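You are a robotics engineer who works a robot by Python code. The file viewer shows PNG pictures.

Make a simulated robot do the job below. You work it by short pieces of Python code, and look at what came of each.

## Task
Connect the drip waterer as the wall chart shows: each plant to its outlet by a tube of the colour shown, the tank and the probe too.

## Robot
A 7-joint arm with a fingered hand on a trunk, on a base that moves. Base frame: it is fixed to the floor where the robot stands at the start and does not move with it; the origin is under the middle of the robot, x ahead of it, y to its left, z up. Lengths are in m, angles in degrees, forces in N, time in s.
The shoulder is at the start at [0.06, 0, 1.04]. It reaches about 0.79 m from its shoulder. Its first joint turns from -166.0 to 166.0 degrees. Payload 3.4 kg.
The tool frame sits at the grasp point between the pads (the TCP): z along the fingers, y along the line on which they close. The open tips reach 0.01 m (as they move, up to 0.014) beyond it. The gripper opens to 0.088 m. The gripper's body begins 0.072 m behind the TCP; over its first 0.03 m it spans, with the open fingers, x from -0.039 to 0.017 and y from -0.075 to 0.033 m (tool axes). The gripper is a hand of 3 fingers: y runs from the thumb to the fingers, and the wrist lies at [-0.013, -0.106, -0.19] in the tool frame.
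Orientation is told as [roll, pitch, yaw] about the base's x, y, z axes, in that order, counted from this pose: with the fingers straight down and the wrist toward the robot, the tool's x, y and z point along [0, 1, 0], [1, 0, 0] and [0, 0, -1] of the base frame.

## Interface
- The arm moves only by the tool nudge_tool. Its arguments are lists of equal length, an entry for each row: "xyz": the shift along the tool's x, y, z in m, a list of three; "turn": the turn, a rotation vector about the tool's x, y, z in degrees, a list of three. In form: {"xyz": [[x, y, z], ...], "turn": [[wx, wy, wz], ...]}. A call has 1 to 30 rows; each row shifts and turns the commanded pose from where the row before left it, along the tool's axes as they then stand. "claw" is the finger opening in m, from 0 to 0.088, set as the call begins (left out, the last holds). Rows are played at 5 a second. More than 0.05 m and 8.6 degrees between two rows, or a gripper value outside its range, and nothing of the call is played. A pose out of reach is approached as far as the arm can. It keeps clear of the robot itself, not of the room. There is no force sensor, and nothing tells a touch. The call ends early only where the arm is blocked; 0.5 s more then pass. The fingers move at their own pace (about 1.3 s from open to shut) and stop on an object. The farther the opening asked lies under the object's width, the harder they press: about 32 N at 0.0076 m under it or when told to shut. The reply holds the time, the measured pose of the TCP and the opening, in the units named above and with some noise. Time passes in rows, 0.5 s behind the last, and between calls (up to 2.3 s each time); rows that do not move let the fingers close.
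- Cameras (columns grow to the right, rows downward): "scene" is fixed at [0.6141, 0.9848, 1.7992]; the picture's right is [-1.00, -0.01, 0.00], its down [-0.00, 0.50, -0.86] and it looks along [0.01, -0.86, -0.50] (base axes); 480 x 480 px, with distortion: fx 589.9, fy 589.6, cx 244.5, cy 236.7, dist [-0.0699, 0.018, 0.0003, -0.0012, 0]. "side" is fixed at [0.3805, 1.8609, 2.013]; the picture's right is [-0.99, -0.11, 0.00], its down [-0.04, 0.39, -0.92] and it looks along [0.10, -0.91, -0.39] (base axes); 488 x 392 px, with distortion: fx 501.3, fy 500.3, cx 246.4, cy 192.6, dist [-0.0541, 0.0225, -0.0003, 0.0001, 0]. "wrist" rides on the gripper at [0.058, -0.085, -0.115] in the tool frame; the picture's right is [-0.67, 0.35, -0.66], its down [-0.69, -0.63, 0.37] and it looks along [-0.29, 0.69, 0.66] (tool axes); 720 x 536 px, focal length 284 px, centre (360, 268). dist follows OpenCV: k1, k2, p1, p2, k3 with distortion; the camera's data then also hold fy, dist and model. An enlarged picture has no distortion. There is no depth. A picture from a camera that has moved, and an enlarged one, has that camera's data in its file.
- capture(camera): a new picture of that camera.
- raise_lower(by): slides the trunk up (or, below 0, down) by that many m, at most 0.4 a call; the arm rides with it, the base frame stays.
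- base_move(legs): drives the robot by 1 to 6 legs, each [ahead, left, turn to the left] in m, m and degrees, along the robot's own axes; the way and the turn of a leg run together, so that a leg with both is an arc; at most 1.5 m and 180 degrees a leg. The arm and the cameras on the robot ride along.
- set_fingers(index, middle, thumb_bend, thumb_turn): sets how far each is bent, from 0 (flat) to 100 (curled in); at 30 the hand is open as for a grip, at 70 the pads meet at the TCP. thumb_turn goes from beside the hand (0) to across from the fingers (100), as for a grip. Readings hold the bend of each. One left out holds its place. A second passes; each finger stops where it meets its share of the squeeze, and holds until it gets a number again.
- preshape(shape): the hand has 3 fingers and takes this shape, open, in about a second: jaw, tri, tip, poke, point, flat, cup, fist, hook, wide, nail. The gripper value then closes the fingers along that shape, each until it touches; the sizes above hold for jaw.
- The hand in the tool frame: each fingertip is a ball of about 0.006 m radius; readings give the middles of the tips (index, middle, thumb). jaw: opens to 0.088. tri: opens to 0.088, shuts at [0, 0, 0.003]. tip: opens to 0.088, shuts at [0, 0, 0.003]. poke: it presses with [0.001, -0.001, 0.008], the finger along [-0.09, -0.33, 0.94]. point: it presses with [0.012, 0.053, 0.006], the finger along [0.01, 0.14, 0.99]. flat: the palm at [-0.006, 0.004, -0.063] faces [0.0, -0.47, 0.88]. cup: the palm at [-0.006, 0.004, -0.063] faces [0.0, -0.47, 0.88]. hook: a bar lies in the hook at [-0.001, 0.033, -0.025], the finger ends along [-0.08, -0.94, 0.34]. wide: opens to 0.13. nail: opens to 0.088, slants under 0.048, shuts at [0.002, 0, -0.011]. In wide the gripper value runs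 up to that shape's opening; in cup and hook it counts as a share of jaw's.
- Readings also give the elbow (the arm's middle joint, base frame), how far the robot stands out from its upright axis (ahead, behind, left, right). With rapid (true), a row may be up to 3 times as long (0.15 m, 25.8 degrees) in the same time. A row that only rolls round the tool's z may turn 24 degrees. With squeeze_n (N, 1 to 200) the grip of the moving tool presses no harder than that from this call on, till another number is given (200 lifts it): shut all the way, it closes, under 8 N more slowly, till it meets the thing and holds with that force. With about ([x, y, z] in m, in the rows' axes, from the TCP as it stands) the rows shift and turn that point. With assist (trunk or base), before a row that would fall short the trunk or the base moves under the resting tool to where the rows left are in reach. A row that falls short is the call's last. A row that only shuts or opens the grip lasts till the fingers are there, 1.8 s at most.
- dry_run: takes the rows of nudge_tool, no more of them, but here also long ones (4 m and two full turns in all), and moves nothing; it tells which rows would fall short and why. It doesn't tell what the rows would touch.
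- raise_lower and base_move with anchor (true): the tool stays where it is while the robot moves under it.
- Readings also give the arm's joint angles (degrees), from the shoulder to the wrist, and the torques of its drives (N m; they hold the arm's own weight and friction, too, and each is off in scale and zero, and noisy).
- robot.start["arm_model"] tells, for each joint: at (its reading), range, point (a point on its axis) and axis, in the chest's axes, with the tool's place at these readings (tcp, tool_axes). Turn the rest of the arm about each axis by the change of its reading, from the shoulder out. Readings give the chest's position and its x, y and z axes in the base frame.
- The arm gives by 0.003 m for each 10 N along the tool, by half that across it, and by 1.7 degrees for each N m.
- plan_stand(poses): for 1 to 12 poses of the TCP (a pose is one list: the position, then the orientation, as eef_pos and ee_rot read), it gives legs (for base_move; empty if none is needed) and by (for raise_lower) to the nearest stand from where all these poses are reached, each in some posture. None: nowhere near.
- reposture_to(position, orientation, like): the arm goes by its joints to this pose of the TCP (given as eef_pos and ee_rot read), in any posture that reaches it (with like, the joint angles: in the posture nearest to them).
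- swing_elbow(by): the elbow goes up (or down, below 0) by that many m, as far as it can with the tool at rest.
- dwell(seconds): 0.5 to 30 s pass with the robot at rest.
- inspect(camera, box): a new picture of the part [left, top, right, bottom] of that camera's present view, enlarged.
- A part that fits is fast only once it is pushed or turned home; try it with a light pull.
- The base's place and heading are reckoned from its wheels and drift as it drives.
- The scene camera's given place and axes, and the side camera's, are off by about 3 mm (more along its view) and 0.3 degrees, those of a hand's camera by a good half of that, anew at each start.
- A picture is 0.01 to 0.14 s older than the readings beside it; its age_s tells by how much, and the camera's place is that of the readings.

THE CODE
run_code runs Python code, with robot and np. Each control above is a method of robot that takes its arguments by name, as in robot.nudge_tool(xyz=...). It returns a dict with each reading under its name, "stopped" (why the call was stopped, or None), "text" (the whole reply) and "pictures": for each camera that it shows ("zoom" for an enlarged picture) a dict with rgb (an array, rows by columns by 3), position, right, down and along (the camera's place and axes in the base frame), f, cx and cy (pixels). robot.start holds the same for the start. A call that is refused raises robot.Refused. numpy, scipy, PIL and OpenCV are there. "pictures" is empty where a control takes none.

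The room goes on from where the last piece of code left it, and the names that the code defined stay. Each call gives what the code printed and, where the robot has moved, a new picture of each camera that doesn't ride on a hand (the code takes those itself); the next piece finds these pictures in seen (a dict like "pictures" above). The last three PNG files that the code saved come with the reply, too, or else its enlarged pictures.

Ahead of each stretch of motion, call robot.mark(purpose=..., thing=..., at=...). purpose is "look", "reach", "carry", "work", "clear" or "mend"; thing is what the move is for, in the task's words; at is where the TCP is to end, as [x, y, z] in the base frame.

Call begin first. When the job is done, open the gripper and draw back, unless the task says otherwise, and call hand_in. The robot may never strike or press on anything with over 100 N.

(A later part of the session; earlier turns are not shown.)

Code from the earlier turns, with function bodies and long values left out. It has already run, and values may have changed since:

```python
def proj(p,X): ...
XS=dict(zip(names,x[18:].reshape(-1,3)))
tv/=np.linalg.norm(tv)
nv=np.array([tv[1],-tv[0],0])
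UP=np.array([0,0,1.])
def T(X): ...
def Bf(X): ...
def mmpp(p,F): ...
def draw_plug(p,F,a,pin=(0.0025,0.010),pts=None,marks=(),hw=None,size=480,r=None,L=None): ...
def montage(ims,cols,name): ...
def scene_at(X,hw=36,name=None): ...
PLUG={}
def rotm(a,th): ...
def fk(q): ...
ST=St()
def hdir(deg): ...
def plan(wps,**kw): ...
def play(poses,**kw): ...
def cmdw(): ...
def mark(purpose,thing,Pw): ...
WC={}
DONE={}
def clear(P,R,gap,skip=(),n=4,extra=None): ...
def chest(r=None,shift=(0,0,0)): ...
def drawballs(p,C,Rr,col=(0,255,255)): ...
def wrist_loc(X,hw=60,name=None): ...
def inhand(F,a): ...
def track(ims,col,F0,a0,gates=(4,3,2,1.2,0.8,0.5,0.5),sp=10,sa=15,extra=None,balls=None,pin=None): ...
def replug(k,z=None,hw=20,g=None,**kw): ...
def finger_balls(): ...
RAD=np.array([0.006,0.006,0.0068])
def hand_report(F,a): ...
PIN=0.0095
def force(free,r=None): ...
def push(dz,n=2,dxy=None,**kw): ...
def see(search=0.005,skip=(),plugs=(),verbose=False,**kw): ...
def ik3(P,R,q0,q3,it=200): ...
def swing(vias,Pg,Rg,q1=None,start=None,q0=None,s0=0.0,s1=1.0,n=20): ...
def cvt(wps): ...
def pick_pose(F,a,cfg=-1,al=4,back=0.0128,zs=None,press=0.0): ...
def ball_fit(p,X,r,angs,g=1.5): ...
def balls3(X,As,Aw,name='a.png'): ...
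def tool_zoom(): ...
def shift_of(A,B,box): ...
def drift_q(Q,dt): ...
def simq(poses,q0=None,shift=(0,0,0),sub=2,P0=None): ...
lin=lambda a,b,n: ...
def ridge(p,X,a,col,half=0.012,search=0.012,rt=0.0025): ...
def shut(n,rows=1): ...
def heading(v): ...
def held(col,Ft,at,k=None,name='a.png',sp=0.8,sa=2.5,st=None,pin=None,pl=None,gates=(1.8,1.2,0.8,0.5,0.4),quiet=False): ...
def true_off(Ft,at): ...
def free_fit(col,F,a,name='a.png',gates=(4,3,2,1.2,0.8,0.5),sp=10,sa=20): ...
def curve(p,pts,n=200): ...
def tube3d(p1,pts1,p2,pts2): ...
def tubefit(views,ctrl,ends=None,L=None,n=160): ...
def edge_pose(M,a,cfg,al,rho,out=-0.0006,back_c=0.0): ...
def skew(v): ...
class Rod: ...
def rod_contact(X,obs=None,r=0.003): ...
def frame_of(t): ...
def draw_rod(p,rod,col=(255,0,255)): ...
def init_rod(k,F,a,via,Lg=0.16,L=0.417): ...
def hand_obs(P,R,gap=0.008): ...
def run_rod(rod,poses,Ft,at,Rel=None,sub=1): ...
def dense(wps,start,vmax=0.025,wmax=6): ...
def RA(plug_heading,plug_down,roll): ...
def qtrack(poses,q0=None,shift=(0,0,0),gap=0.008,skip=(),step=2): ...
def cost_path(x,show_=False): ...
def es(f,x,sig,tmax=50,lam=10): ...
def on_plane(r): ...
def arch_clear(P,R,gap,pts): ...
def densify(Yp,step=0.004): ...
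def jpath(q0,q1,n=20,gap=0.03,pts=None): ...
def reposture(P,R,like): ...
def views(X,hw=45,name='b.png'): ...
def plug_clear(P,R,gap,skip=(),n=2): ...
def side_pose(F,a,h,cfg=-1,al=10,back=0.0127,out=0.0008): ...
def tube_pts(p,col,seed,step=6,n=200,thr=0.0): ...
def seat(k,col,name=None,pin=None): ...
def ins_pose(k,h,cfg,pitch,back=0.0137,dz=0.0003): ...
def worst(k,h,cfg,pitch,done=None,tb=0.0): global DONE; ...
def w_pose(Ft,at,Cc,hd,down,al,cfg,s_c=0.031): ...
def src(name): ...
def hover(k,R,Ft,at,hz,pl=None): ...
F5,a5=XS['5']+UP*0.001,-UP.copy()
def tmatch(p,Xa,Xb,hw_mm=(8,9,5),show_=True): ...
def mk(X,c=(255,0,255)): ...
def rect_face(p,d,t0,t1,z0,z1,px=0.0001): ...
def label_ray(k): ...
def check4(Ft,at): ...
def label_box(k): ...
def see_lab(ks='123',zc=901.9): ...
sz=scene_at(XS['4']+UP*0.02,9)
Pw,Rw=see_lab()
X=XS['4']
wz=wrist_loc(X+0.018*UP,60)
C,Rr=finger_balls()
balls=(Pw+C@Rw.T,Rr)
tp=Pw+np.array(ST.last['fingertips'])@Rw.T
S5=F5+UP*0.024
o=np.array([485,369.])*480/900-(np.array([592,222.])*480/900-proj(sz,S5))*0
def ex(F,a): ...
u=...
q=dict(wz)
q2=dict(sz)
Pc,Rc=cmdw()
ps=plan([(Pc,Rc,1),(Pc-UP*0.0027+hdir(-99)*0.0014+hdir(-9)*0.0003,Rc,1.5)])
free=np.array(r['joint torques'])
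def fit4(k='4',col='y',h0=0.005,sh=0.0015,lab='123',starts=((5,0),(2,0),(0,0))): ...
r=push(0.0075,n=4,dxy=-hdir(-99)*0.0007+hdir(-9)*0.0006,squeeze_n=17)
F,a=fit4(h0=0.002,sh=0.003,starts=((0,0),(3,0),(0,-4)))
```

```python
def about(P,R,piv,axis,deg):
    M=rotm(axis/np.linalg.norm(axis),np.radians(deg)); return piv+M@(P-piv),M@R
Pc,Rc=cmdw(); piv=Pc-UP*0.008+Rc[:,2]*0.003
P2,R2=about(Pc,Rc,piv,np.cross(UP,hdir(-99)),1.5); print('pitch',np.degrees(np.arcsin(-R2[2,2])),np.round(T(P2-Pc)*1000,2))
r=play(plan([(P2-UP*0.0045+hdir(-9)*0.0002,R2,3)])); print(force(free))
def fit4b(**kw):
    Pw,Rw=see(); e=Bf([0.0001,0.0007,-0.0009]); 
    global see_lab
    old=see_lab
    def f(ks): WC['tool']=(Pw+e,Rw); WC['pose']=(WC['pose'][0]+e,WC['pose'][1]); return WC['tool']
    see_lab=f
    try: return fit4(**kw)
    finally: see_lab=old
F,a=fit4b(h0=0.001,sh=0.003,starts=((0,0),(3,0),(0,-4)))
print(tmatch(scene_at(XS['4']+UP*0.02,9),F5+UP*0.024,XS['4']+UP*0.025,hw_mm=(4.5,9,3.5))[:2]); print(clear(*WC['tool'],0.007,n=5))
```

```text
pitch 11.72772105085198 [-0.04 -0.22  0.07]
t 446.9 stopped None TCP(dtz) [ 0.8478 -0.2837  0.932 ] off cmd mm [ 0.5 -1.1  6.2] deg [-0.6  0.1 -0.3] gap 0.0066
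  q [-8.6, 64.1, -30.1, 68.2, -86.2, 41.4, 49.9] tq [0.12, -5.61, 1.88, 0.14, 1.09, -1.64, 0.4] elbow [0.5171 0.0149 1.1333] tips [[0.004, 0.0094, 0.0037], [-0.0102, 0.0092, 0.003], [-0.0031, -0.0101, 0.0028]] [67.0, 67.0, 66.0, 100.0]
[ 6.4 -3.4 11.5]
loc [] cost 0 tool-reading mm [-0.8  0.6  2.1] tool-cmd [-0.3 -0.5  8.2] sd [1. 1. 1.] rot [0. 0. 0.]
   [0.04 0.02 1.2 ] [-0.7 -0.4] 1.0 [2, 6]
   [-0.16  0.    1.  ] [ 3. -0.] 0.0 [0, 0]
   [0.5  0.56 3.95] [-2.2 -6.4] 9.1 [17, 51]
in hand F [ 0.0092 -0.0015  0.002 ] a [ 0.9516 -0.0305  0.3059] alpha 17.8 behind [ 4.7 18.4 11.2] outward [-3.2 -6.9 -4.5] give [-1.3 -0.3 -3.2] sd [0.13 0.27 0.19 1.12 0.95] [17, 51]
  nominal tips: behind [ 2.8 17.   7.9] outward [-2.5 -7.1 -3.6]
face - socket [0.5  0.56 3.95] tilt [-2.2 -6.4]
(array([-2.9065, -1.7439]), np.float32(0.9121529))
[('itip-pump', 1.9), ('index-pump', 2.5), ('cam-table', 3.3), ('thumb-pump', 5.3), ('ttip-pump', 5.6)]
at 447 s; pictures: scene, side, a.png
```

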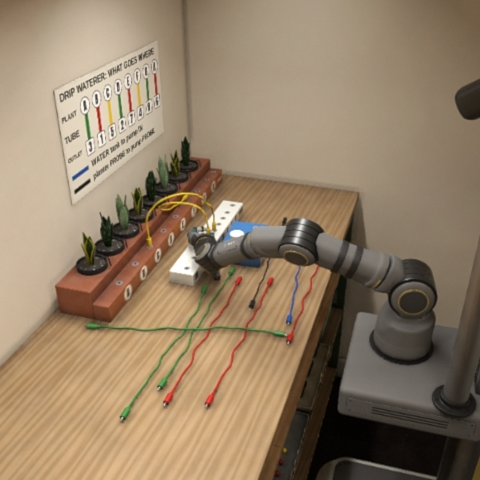

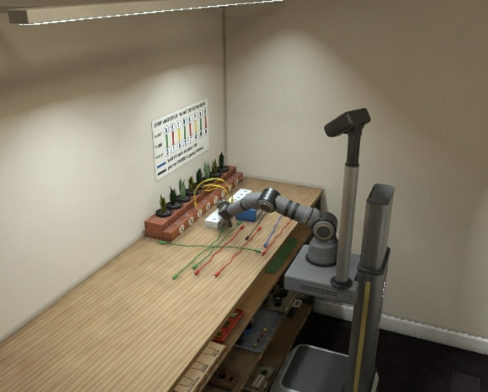

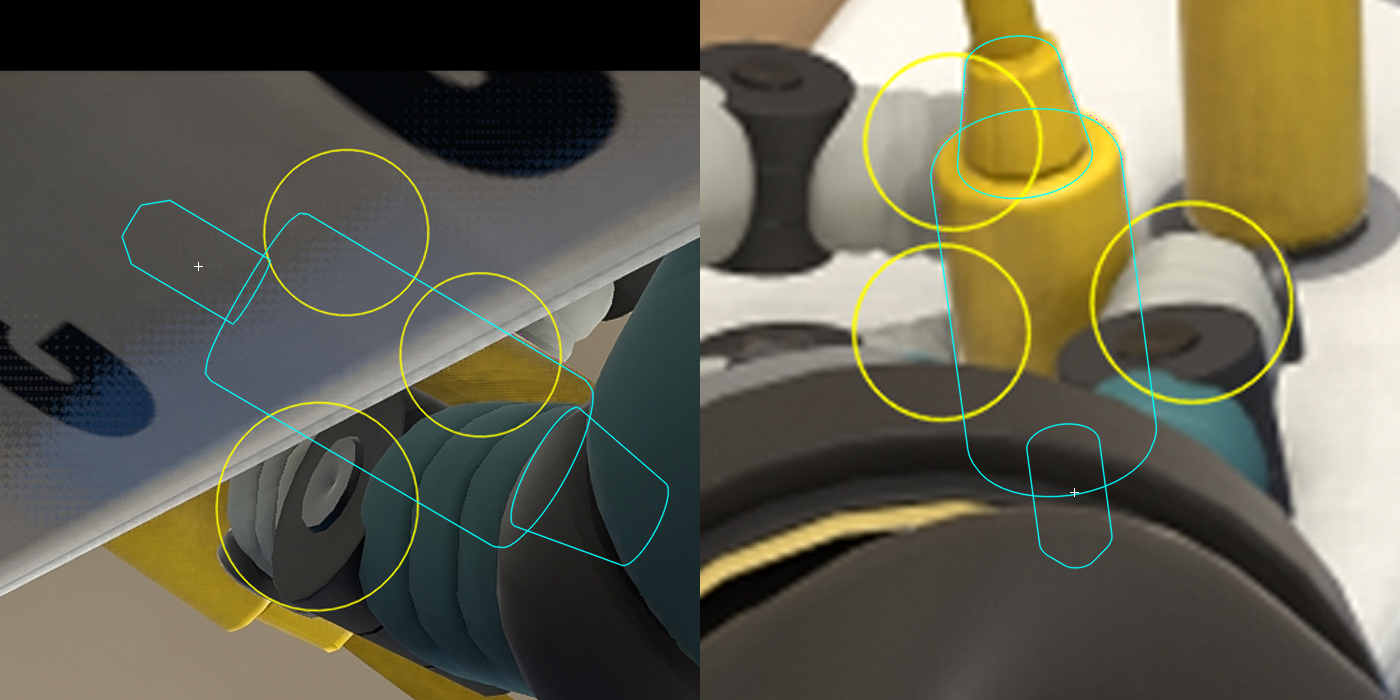

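```python
Pc,Rc=cmdw(); print(T(Pc))
Pt=Bf([0.8470,-0.2807,0.9368]); mark('mend','yellow plug half in outlet 4',Pt)
r=play(plan([(Pc+UP*0.005,Rc,1.5)]))
r=play(plan([(Pc+UP*0.006,Rc,1),(Pt,Rc,2)]),claw=0.017,squeeze_n=7); free=np.array(r['joint torques'])
F,a=fit4(h0=0.004,sh=0.001,starts=((0,0),(3,0),(0,-4)))
print(tmatch(scene_at(XS['4']+UP*0.02,9),F5+UP*0.024,XS['4']+UP*0.025,hw_mm=(4.5,9,3.5))[:2]); print(T(WC['tool'][0]))
```

```text
[ 0.8474 -0.2826  0.9258]
t 448.0 stopped None TCP(dtz) [ 0.8479 -0.2848  0.9327] off cmd mm [ 0.5 -2.3  1.9] deg [-0.1 -0.4 -0.3] gap 0.0067
  q [-8.5, 63.6, -30.1, 68.4, -85.9, 41.0, 49.9] tq [-0.42, -9.17, 0.66, -2.25, 0.46, -0.67, 0.17] elbow [0.5177 0.0152 1.1308] tips [[0.0073, 0.0089, 0.0036], [-0.0082, 0.0093, 0.0028], [-0.0027, -0.0092, 0.002]] [67.0, 67.0, 66.0, 100.0]
t 450.4 stopped None TCP(dtz) [ 0.8469 -0.2805  0.9356] off cmd mm [-0.1  0.2 -1.2] deg [ 0.2 -0.3 -0.3] gap 0.0169
  q [-8.9, 62.5, -29.9, 69.3, -85.6, 41.1, 49.2] tq [0.26, -12.02, -2.23, -5.79, -0.31, 0.72, 0.03] elbow [0.515  0.0165 1.1378] tips [[0.0094, 0.0156, 0.0038], [-0.01, 0.0138, 0.0042], [-0.0032, -0.0133, 0.002]] [60.0, 63.0, 62.0, 100.0]
loc [] cost 0 tool-reading mm [-0.8  0.4  0.7] tool-cmd [-0.9  0.7 -0.5] sd [1. 1. 1.] rot [0. 0. 0.]
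labels: shift mm [-0.2   0.23 -0.5 ] [np.float64(21.2), np.float64(21.2), np.float64(21.3)]
  tool-cmd [-1.1  0.9 -1. ]
   [0.23 0.   3.02] [-3.6  0.4] 14.3 [57, 58]
   [ 0.24 -0.    3.01] [-3.5  0.4] 14.3 [57, 58]
   [0.23 0.   3.02] [-3.5  0.4] 14.4 [57, 58]
in hand F [0.012  0.0001 0.0058] a [ 0.9752 -0.0652  0.2117] alpha 12.2 behind [ 4.  22.7 14.8] outward [ 1.4 -3.1  0.5] give [2.8 0.1 1.1] sd [0.05 0.23 0.13 1.06 0.72] [57, 58]
  nominal tips: behind [ 6.7 21.2 11.9] outward [ 0.9 -2.2  0.3]
face - socket [0.23 0.   3.02] tilt [-3.6  0.4]
(array([-2.519 , -2.1314]), np.float32(0.966123))
[ 0.8459 -0.2798  0.9358]
at 450 s; pictures: scene, side, a.png
```

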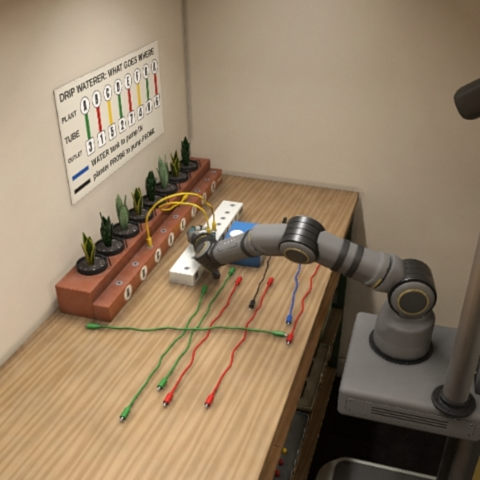

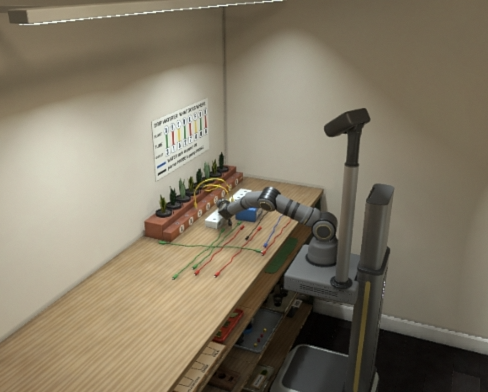

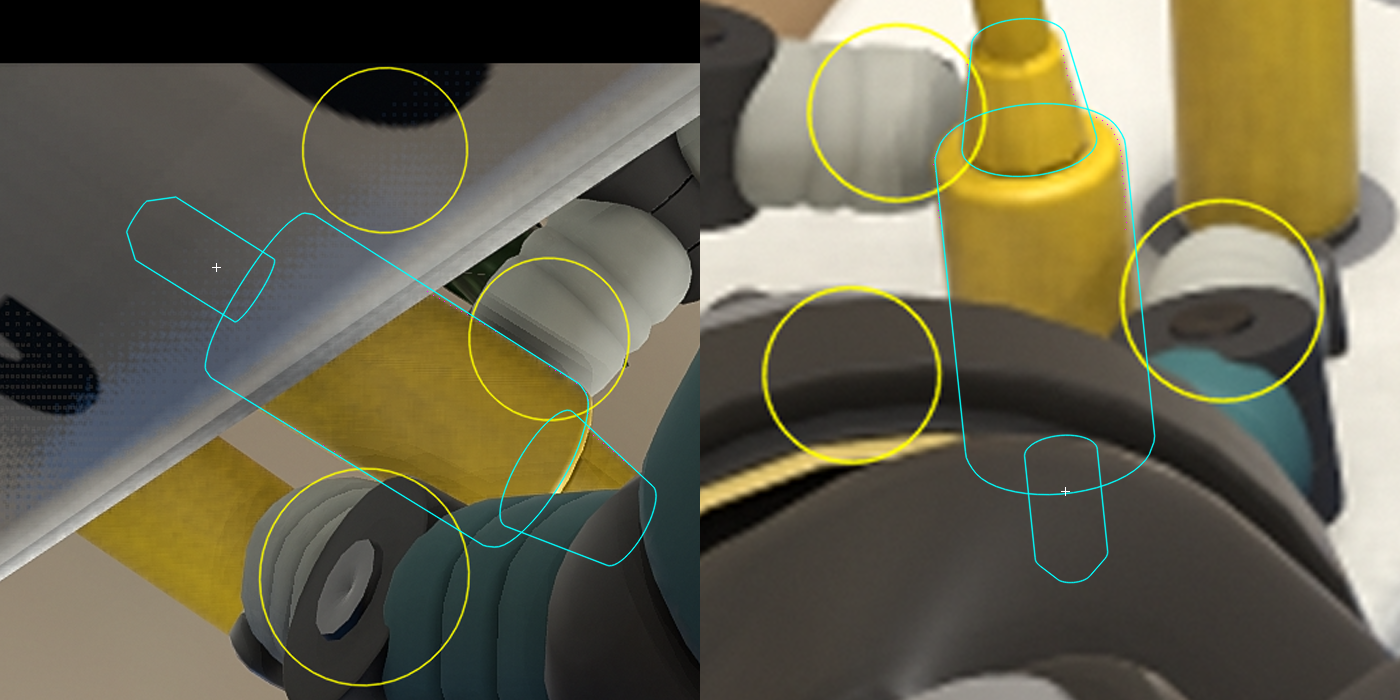

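```python
for i in range(3):
    r=robot.capture(camera='wrist'); print(r['time'] if 'time' in r else '',r['fingertips'],[k for k in r if k not in('pictures','text')] if i==0 else '')
print(r['text'][:1500])
```

```text
Traceback (most recent call last):
  File "code319", line 2, in <module>
    r=robot.capture(camera='wrist'); print(r['time'] if 'time' in r else '',r['fingertips'],[k for k in r if k not in('pictures','text')] if i==0 else '')
                                                                            ~^^^^^^^^^^^^^^
KeyError: 'fingertips'
at 450 s; pictures: none, as the robot has not moved
```

```python
shut(7); shut(15); print(force(free))
F,a=fit4(h0=0.0033,sh=0.001,starts=((0,0),(-3,0),(0,-4)))
print(tmatch(scene_at(XS['4']+UP*0.02,9),F5+UP*0.024,XS['4']+UP*0.025,hw_mm=(4.5,9,3.5))[:2]); print(T(WC['tool'][0]))
```

```text
t 451.3 stopped None TCP(dtz) [ 0.8468 -0.2792  0.9374] off cmd mm [-0.2  1.5  0.6] deg [ 0.1 -0.2 -0.3] gap 0.0067
  q [-8.9, 62.6, -29.9, 69.2, -85.6, 41.1, 49.2] tq [0.12, -11.3, -2.12, -4.89, -0.19, 0.81, 0.06] elbow [0.515  0.0165 1.1378] tips [[0.0052, 0.0087, 0.0042], [-0.0095, 0.0085, 0.0034], [0.0001, -0.0119, 0.0013]] [65.0, 67.0, 65.0, 100.0]
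t 451.9 stopped None TCP(dtz) [ 0.8478 -0.2814  0.9355] off cmd mm [ 0.8 -0.7 -1.3] deg [ 0.2 -0.2 -0.3] gap 0.0059
  q [-8.9, 62.6, -29.9, 69.3, -85.6, 41.1, 49.2] tq [0.34, -11.84, -2.43, -6.28, -0.32, 1.07, -0.05] elbow [0.515  0.0165 1.1378] tips [[0.0047, 0.0092, 0.0034], [-0.0095, 0.0085, 0.0034], [-0.0008, -0.0106, 0.0012]] [66.0, 68.0, 66.0, 100.0]
[-0.9  0.6 -0.1]
loc [] cost 0 tool-reading mm [-1.2  0.7  0.6] tool-cmd [-0.5 -0.  -0.7] sd [1. 1. 1.] rot [0. 0. 0.]
labels: shift mm [-0.64  0.57 -0.52] [np.float64(20.9), np.float64(21.0), np.float64(20.9)]
  tool-cmd [-1.1  0.6 -1.2]
   [-0.46 -0.15  2.63] [ 1.1 -1.9] 5.2 [15, 40]
   [-0.41 -0.16  2.57] [ 1.  -1.6] 5.3 [16, 41]
   [-0.46 -0.15  2.63] [ 1.1 -2. ] 5.2 [15, 41]
in hand F [ 0.0122 -0.0006  0.0058] a [0.9721 0.0199 0.2338] alpha 13.5 behind [ 7.7 21.5 13.9] outward [ 0.6 -2.7  1.4] give [-2.5 -2.6 -3.5] sd [0.15 0.67 0.53 2.08 1.34] [15, 41]
  nominal tips: behind [ 6.9 21.4 12. ] outward [ 0.7 -2.8 -0. ]
face - socket [-0.41 -0.16  2.57] tilt [ 1.  -1.6]
(array([ 0.1938, -1.5501]), np.float32(0.9534185))
[ 0.8459 -0.2801  0.9356]
at 452 s; pictures: scene, side, a.png
```

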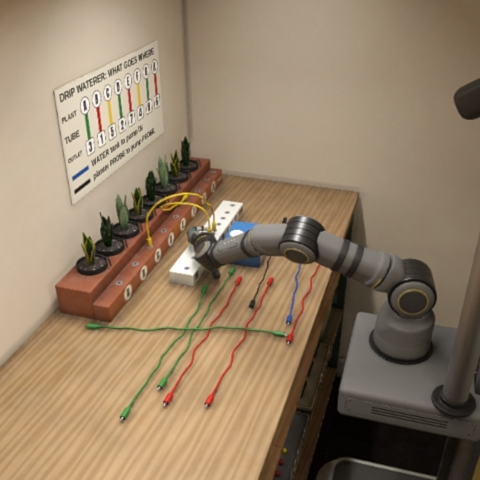

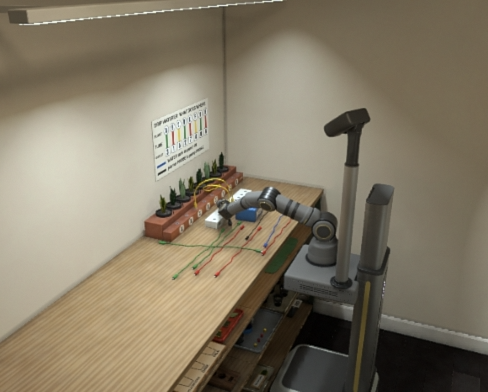

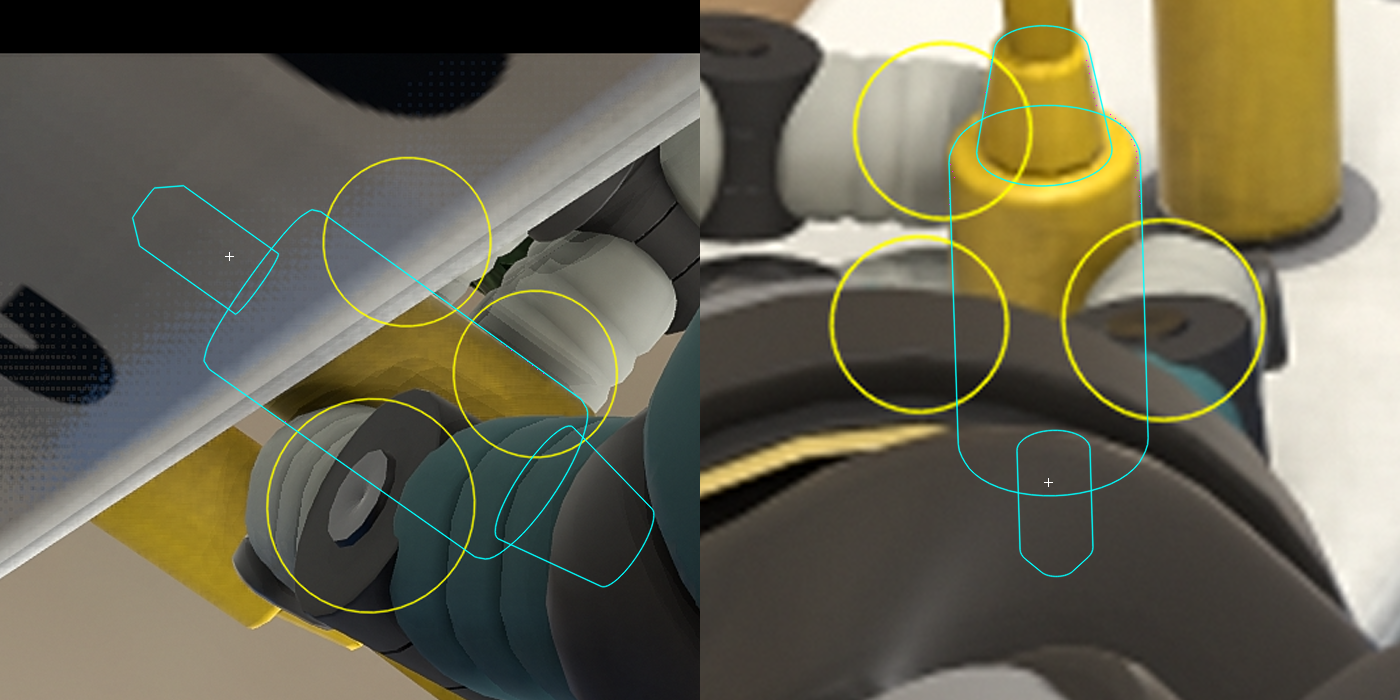

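```python
mark('work','second yellow tube into outlet 4',ins_pose('4',-99,1,10.5)[0])
shut(21); r=push(0.009,n=4,dxy=hdir(-9)*0.0004); print(force(free))
F,a=fit4b(h0=0.0012,sh=0.002,starts=((0,0),(-3,0),(0,-4),(3,3)))
print(tmatch(scene_at(XS['4']+UP*0.02,9),F5+UP*0.024,XS['4']+UP*0.025,hw_mm=(4.5,9,3.5))[:2]); print(clear(*WC['tool'],0.007,n=5))
```

```text
t 452.5 stopped None TCP(dtz) [ 0.848  -0.2812  0.9356] off cmd mm [ 1.  -0.6 -1.2] deg [ 0.2 -0.3 -0.3] gap 0.0051
  q [-8.9, 62.6, -29.9, 69.3, -85.6, 41.1, 49.2] tq [0.34, -12.49, -2.74, -5.55, -0.38, 1.14, -0.02] elbow [0.515  0.0165 1.1378] tips [[0.0047, 0.0092, 0.0034], [-0.0095, 0.0085, 0.0034], [-0.0015, -0.01, 0.002]] [66.0, 67.0, 66.0, 100.0]
t 454.0 stopped None TCP(dtz) [ 0.8476 -0.28    0.9316] off cmd mm [0.2 0.7 3.8] deg [-0.3 -0.3 -0.2] gap 0.0048
  q [-8.9, 63.6, -30.1, 68.7, -86.0, 41.4, 50.1] tq [1.06, -6.17, 0.75, 0.11, 1.06, -0.73, 0.32] elbow [0.5153 0.0185 1.1346] tips [[0.0025, 0.0088, 0.0035], [-0.0104, 0.0081, 0.003], [-0.0033, -0.0093, 0.0019]] [66.0, 67.0, 66.0, 100.0]
[ 7.  -1.7 10.3]
loc [] cost 0 tool-reading mm [-0.5 -0.4  1.4] tool-cmd [-0.3  0.3  5.2] sd [1. 1. 1.] rot [0. 0. 0.]
   [-0.02  1.08  4.92] [ 1.4 -9. ] 9.9 [13, 56]
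   [-0.    1.13  4.97] [ 1.5 -9. ] 10.6 [13, 56]
   [-0.06  1.17  5.08] [ 1.5 -9.4] 9.5 [12, 56]
   [-0.19  1.07  4.76] [ 1.2 -9.5] 9.7 [13, 51]
in hand F [ 0.0067 -0.0017  0.0038] a [0.9373 0.0385 0.3464] alpha 20.3 behind [ 3.6 15.9 10.3] outward [-1.1 -5.1 -1.7] give [-1.8 -0.9 -5.9] sd [0.16 1.11 0.98 2.44 1.59] [13, 51]
  nominal tips: behind [ 1.  15.   6.1] outward [-0.  -5.2 -1.4]
face - socket [-0.02  1.08  4.92] tilt [ 1.4 -9. ]
(array([-1.9377, -1.3564]), np.float32(0.957158))
[('itip-pump', 0.8), ('index-pump', 1.5), ('cam-table', 3.2), ('thumb-pump', 4.3), ('ttip-pump', 4.5)]
at 454 s; pictures: scene, side, a.png
```

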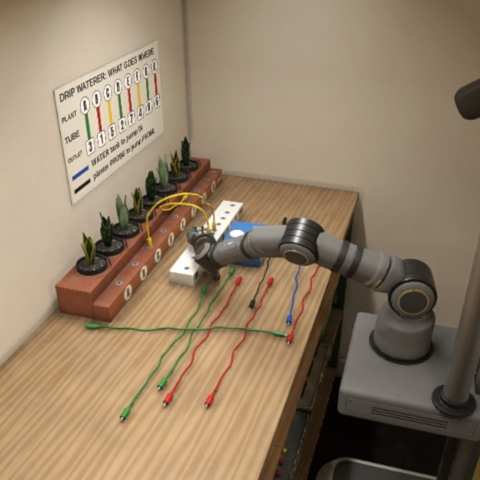

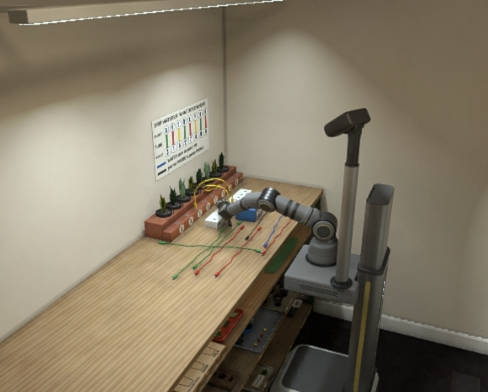

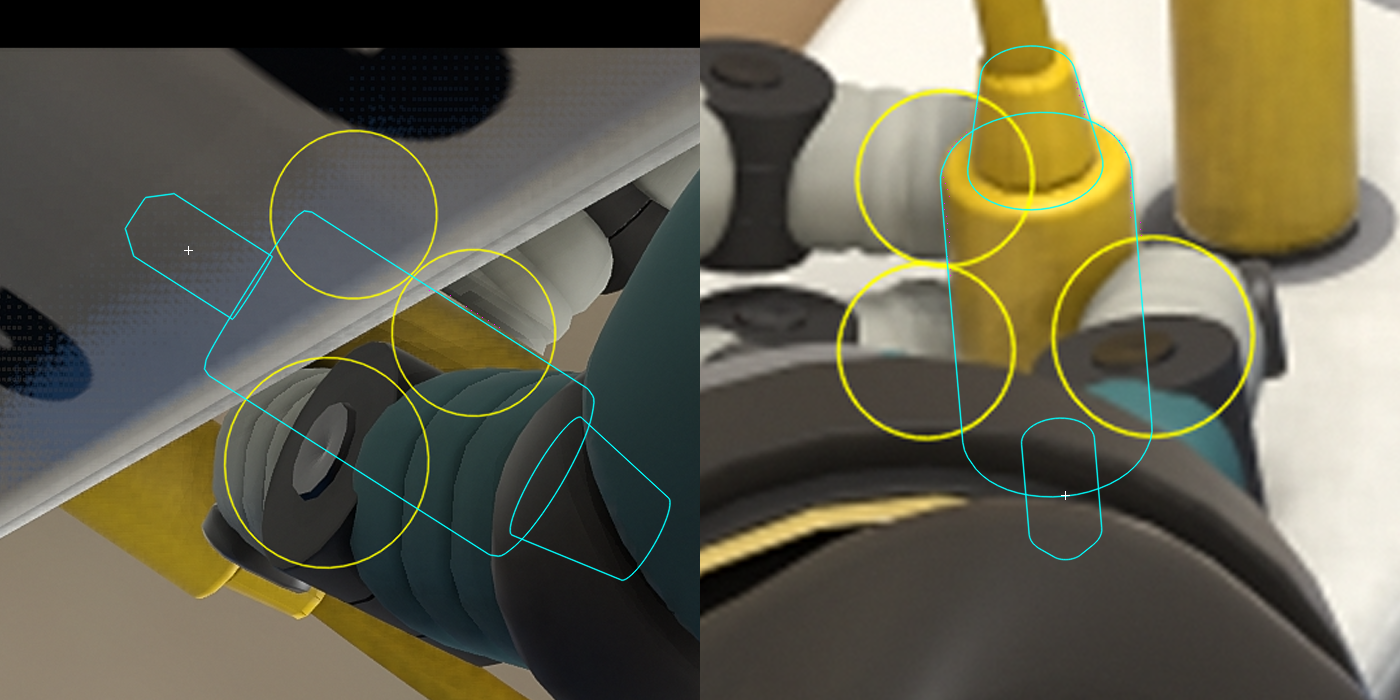

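```python
r=ST.last; c,Rc_=chest(r); p,R,pts,axs=fk(np.array(r['joint angles'])); J=np.cross(axs,p-pts); dt=-(np.array(r['joint torques'])-free)
f=np.linalg.lstsq(J,dt,rcond=None)[0]; print('dt',dt,'fit',np.round(J@f,2))
W=np.linalg.lstsq(np.c_[J,axs],dt,rcond=None)[0]; print('wrench',np.round(T(Rc_@W[:3]),1),np.round(T(Rc_@W[3:]),2))
print(np.round(np.array([T(Rc_@j) for j in J]),3)); print(np.round([T(Rc_@a_) for a_ in axs],2))
wz=wrist_loc(F5+UP*0.024,60,'a.png')
views(XS['4']+UP*0.0+tv*0.1-nv*0.04,hw=45)
```

```text
dt [-0.8  -5.85 -2.98 -5.9  -1.37  1.45 -0.29] fit [-0.96 -6.18 -3.21 -5.26 -1.88  0.73 -0.22]
wrench [16.4 -1.2  9.1] [-0.2   0.7  -3.02]
[[-0.278 -0.577  0.001]
 [-0.11  -0.017 -0.527]
 [ 0.108  0.354 -0.326]
 [-0.312 -0.131 -0.32 ]
 [-0.093 -0.006 -0.121]
 [-0.132 -0.087  0.146]
 [ 0.012  0.012 -0.027]]
[[-0.   -0.   -1.  ]
 [-0.15  0.99 -0.  ]
 [ 0.89  0.14  0.44]
 [ 0.09  0.89 -0.45]
 [ 0.75 -0.36 -0.56]
 [-0.65 -0.22 -0.72]
 [ 0.47 -0.87 -0.16]]
at 454 s; pictures: a.png, b.png
```

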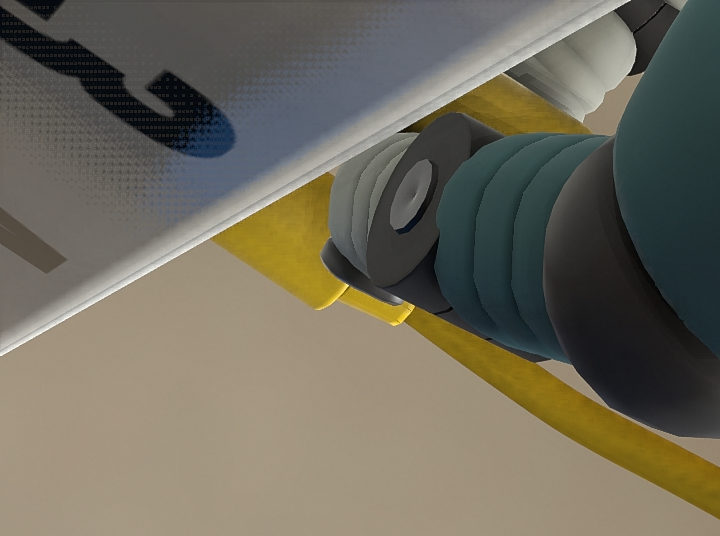

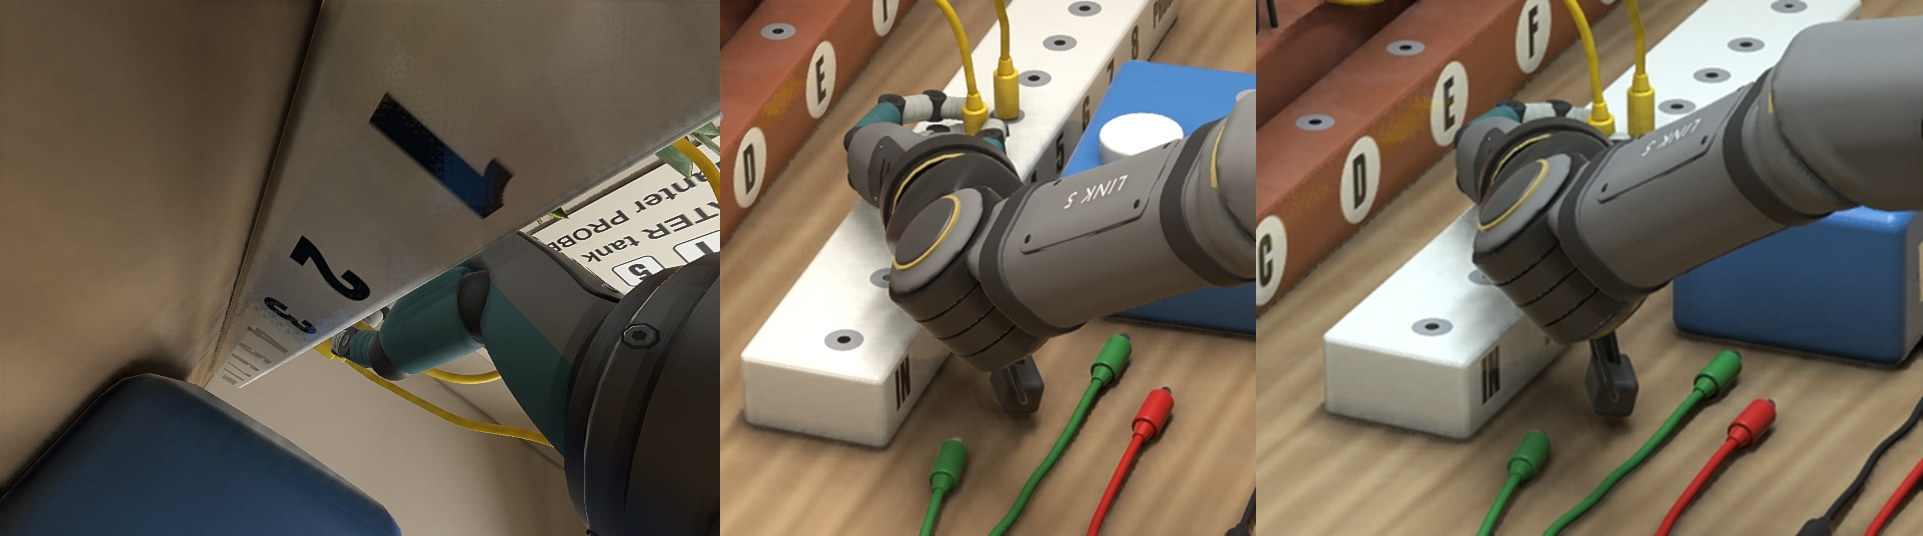

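```python
def fz(free,r=None):
    r=r or ST.last; c,Rc_=chest(r); p,R,pts,axs=fk(np.array(r['joint angles'])); J=np.cross(axs,p-pts); dt=-(np.array(r['joint torques'])-free); w=1/np.array([0.8,1.2,0.8,1.5,0.2,0.2,0.1])
    f=np.linalg.lstsq(J*w[:,None],dt*w,rcond=None)[0]; return np.round(T(Rc_@f),1)
print(fz(free))
r=push(0.0032,n=2,dxy=hdir(-99)*0.0008); print(fz(free))
F,a=fit4b(h0=0.0012,sh=0.002,starts=((0,0),(-3,0),(0,-4),(3,3)))
print(tmatch(scene_at(XS['4']+UP*0.02,9),F5+UP*0.024,XS['4']+UP*0.025,hw_mm=(4.5,9,3.5))[:2]); print(clear(*WC['tool'],0.007,n=5))
```

```text
[ 0.7  1.3 11.3]
t 455.0 stopped None TCP(dtz) [ 0.8485 -0.2801  0.9302] off cmd mm [1.3 1.5 5.6] deg [-0.2 -0.4 -0. ] gap 0.0048
  q [-8.9, 64.0, -30.2, 68.6, -86.2, 41.3, 50.7] tq [1.07, -6.63, 0.04, 0.59, 0.98, -0.48, 0.29] elbow [0.52   0.0192 1.1298] tips [[0.0025, 0.0088, 0.0035], [-0.01, 0.0094, 0.0043], [-0.0041, -0.01, 0.0019]] [66.0, 67.0, 66.0, 100.0]
[ 1.5  1.3 10.1]
loc [] cost 0 tool-reading mm [-1.4 -0.2  0.7] tool-cmd [-0.1  1.3  6.3] sd [1. 1. 1.] rot [0. 0. 0.]
   [-0.03  0.63  2.52] [-0.5 -9.3] 4.8 [6, 57]
   [-0.04  0.63  2.55] [-0.5 -9.4] 4.8 [6, 57]
   [-0.01  0.74  2.73] [-0.2 -9.8] 4.9 [7, 57]
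   [ 0.09 -0.3   0.46] [-3.9  6.6] 2.2 [2, 16]
in hand F [ 0.0066 -0.0016  0.0044] a [0.9304 0.0134 0.3662] alpha 21.5 behind [ 4.  15.4 11. ] outward [-0.7 -6.  -1.6] give [-2.   0.2 -4.9] sd [0.23 1.96 1.41 7.18 4.72] [2, 16]
  nominal tips: behind [ 1.2 15.1  6.2] outward [ 0.5 -5.  -1. ]
face - socket [-0.01  0.74  2.73] tilt [-0.2 -9.8]
(array([-2.519 ,  0.3875]), np.float32(0.96560717))
[('itip-pump', -1.3), ('index-pump', -0.6), ('cam-table', 1.3), ('thumb-pump', 2.1), ('ttip-pump', 2.3)]
at 455 s; pictures: scene, side, a.png
```

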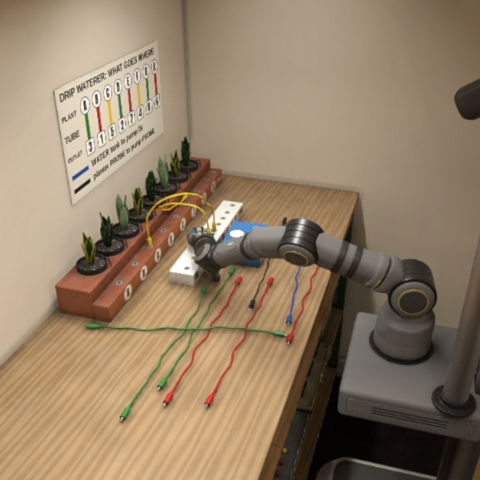

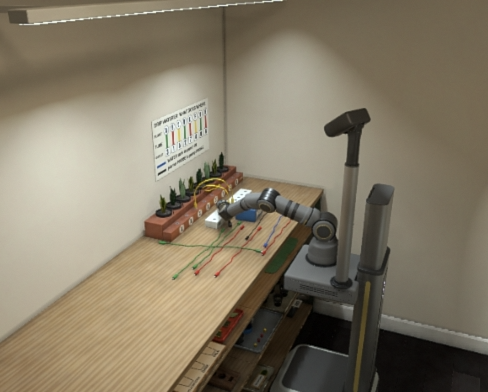

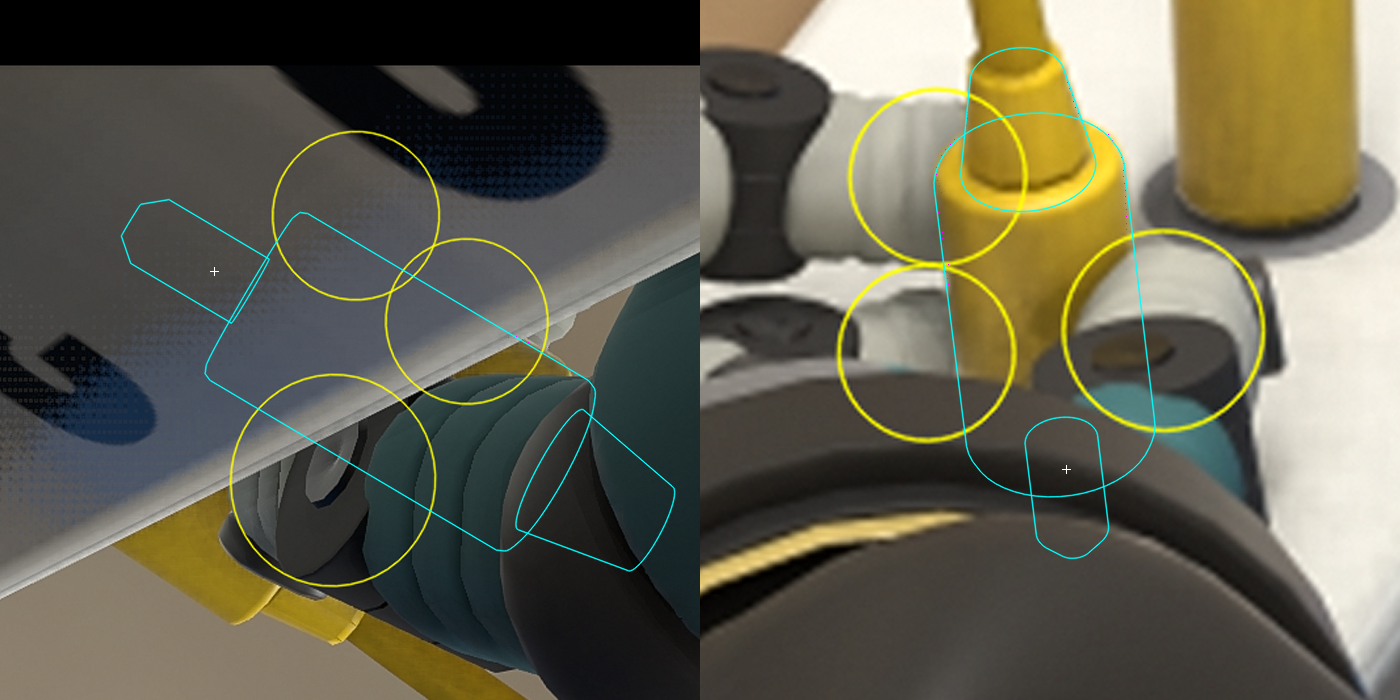

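```python
Pc,Rc=cmdw(); print(T(Pc))
Pt=Bf([0.8470,-0.2805,0.9358]); mark('mend','yellow plug half in outlet 4',Pt)
r=play(plan([(Pc+UP*0.004,Rc,1.5)]))
r=play(plan([(Pc+UP*0.005,Rc,1),(Pt,Rc,2)]),claw=0.018,squeeze_n=7); free=np.array(r['joint torques'])
F,a=fit4(h0=0.002,sh=0.002,starts=((0,0),(-3,0),(0,-4)))
print(tmatch(scene_at(XS['4']+UP*0.02,9),F5+UP*0.024,XS['4']+UP*0.025,hw_mm=(4.5,9,3.5))[:2]); print(T(WC['tool'][0]))
```

```text
[ 0.8473 -0.2816  0.9246]
t 456.0 stopped None TCP(dtz) [ 0.8471 -0.2803  0.9321] off cmd mm [-0.1  1.3  3.5] deg [-0.1 -0.3 -0. ] gap 0.0044
  q [-8.9, 63.6, -30.2, 68.8, -86.0, 41.1, 50.3] tq [1.09, -9.18, -1.12, -1.21, 0.56, 0.34, 0.06] elbow [0.5178 0.0165 1.1346] tips [[0.0061, 0.0097, 0.0036], [-0.01, 0.0094, 0.0043], [-0.0026, -0.01, 0.0019]] [66.0, 67.0, 66.0, 100.0]
t 458.3 stopped None TCP(dtz) [ 0.8464 -0.2802  0.9346] off cmd mm [-0.6  0.3 -1.2] deg [ 0.3 -0.1 -0.2] gap 0.0201
  q [-9.1, 62.6, -30.1, 69.6, -85.7, 41.0, 49.5] tq [0.14, -12.2, -2.22, -5.99, -0.25, 0.79, 0.01] elbow [0.5168 0.0193 1.1362] tips [[0.0054, 0.016, 0.0017], [-0.0099, 0.0148, 0.0034], [-0.0002, -0.0165, 0.0028]] [61.0, 62.0, 61.0, 100.0]
loc [] cost 0 tool-reading mm [-1.5  0.2  1.3] tool-cmd [-2.1  0.5  0.1] sd [1. 1. 1.] rot [0. 0. 0.]
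labels: shift mm [ 0.16  0.51 -1.35] [np.float64(21.5), np.float64(21.5), np.float64(21.4)]
  tool-cmd [-1.9  1.  -1.3]
   [-0.03  0.16 -0.25] [-0.7  0.7] 12.8 [49, 67]
   [-0.03  0.11 -0.29] [-0.7  0.7] 12.9 [48, 67]
   [-0.03  0.11 -0.3 ] [-0.7  0.7] 12.9 [48, 67]
in hand F [0.0139 0.0006 0.0063] a [ 0.9799 -0.0178  0.1987] alpha 11.5 behind [ 9.6 24.2 14.3] outward [ 2.8 -1.9  0.6] give [3.  1.4 4.1] sd [0.06 0.24 0.14 1.08 0.83] [48, 67]
  nominal tips: behind [ 8.6 23.2 13.8] outward [ 1.1 -1.9  0.6]
face - socket [-0.03  0.16 -0.25] tilt [-0.7  0.7]
(array([-0.7751,  0.7751]), np.float32(0.9627188))
[ 0.8451 -0.2795  0.9345]
at 458 s; pictures: scene, side, a.png
```

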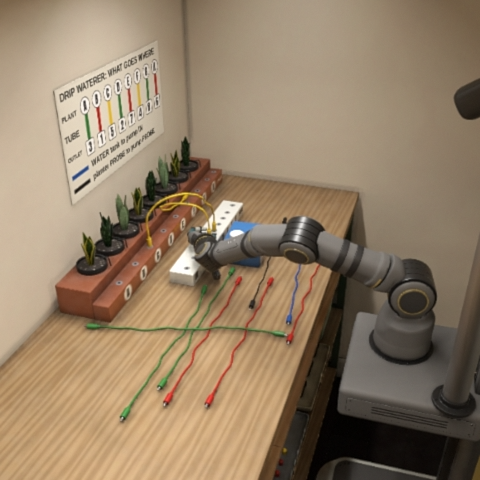

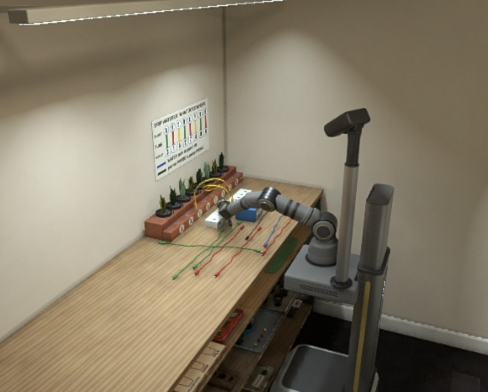

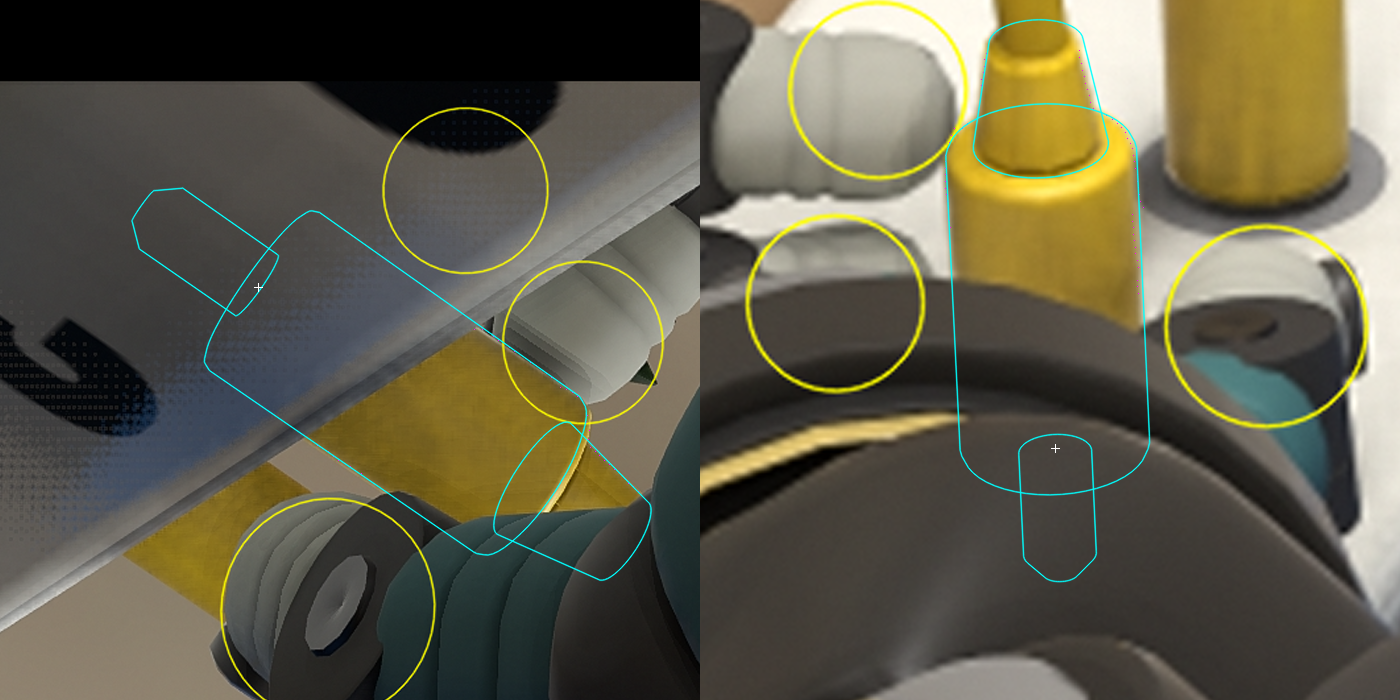

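```python
DONE['4']='y'; PLUG.pop('y2a',None); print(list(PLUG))
ims=[replug(k) for k in ('g3a','g3b','g1b','g2b','r1b','r3a','ba','ka')]
montage(ims,4,'a.png')
print(src('topview')); print(src('flat_pose')); print(src('reach')); print(src('heights'))
```

```text
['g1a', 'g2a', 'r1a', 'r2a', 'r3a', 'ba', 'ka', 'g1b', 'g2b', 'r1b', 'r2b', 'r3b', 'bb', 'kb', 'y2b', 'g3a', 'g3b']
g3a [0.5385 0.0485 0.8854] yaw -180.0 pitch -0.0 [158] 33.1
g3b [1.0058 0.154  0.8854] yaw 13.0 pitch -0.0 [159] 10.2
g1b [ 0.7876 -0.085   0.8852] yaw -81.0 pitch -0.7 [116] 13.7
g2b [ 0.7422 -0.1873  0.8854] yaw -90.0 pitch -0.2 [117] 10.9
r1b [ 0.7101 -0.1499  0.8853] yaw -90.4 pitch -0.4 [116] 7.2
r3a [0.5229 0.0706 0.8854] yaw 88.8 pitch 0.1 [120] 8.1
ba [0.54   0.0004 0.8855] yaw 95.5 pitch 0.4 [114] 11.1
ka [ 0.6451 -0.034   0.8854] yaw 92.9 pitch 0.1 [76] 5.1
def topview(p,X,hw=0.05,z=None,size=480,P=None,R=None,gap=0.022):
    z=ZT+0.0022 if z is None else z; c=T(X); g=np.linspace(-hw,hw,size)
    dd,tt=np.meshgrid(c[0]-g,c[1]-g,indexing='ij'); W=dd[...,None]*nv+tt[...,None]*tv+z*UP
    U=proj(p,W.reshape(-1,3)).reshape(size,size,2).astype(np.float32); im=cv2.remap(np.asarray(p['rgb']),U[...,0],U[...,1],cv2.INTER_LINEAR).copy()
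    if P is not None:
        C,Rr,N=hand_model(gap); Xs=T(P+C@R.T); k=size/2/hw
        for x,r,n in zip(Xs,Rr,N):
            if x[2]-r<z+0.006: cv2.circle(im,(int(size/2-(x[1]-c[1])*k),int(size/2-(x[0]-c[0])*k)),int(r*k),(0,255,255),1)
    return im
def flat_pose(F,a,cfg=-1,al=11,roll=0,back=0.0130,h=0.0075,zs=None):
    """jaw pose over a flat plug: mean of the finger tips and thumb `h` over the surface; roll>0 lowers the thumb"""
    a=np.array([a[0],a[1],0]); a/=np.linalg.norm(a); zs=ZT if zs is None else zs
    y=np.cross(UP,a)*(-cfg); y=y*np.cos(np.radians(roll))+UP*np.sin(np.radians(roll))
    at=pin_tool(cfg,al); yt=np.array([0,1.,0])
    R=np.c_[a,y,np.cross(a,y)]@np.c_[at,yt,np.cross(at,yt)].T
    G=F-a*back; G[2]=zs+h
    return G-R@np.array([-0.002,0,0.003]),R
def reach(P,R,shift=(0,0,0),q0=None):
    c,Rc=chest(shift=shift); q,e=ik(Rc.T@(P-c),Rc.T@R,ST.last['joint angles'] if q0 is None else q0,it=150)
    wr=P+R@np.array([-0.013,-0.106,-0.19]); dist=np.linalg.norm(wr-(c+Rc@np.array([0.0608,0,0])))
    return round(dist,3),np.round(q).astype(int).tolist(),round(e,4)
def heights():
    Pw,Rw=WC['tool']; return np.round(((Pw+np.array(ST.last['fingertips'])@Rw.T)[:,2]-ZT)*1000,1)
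at 458 s; pictures: a.png
```

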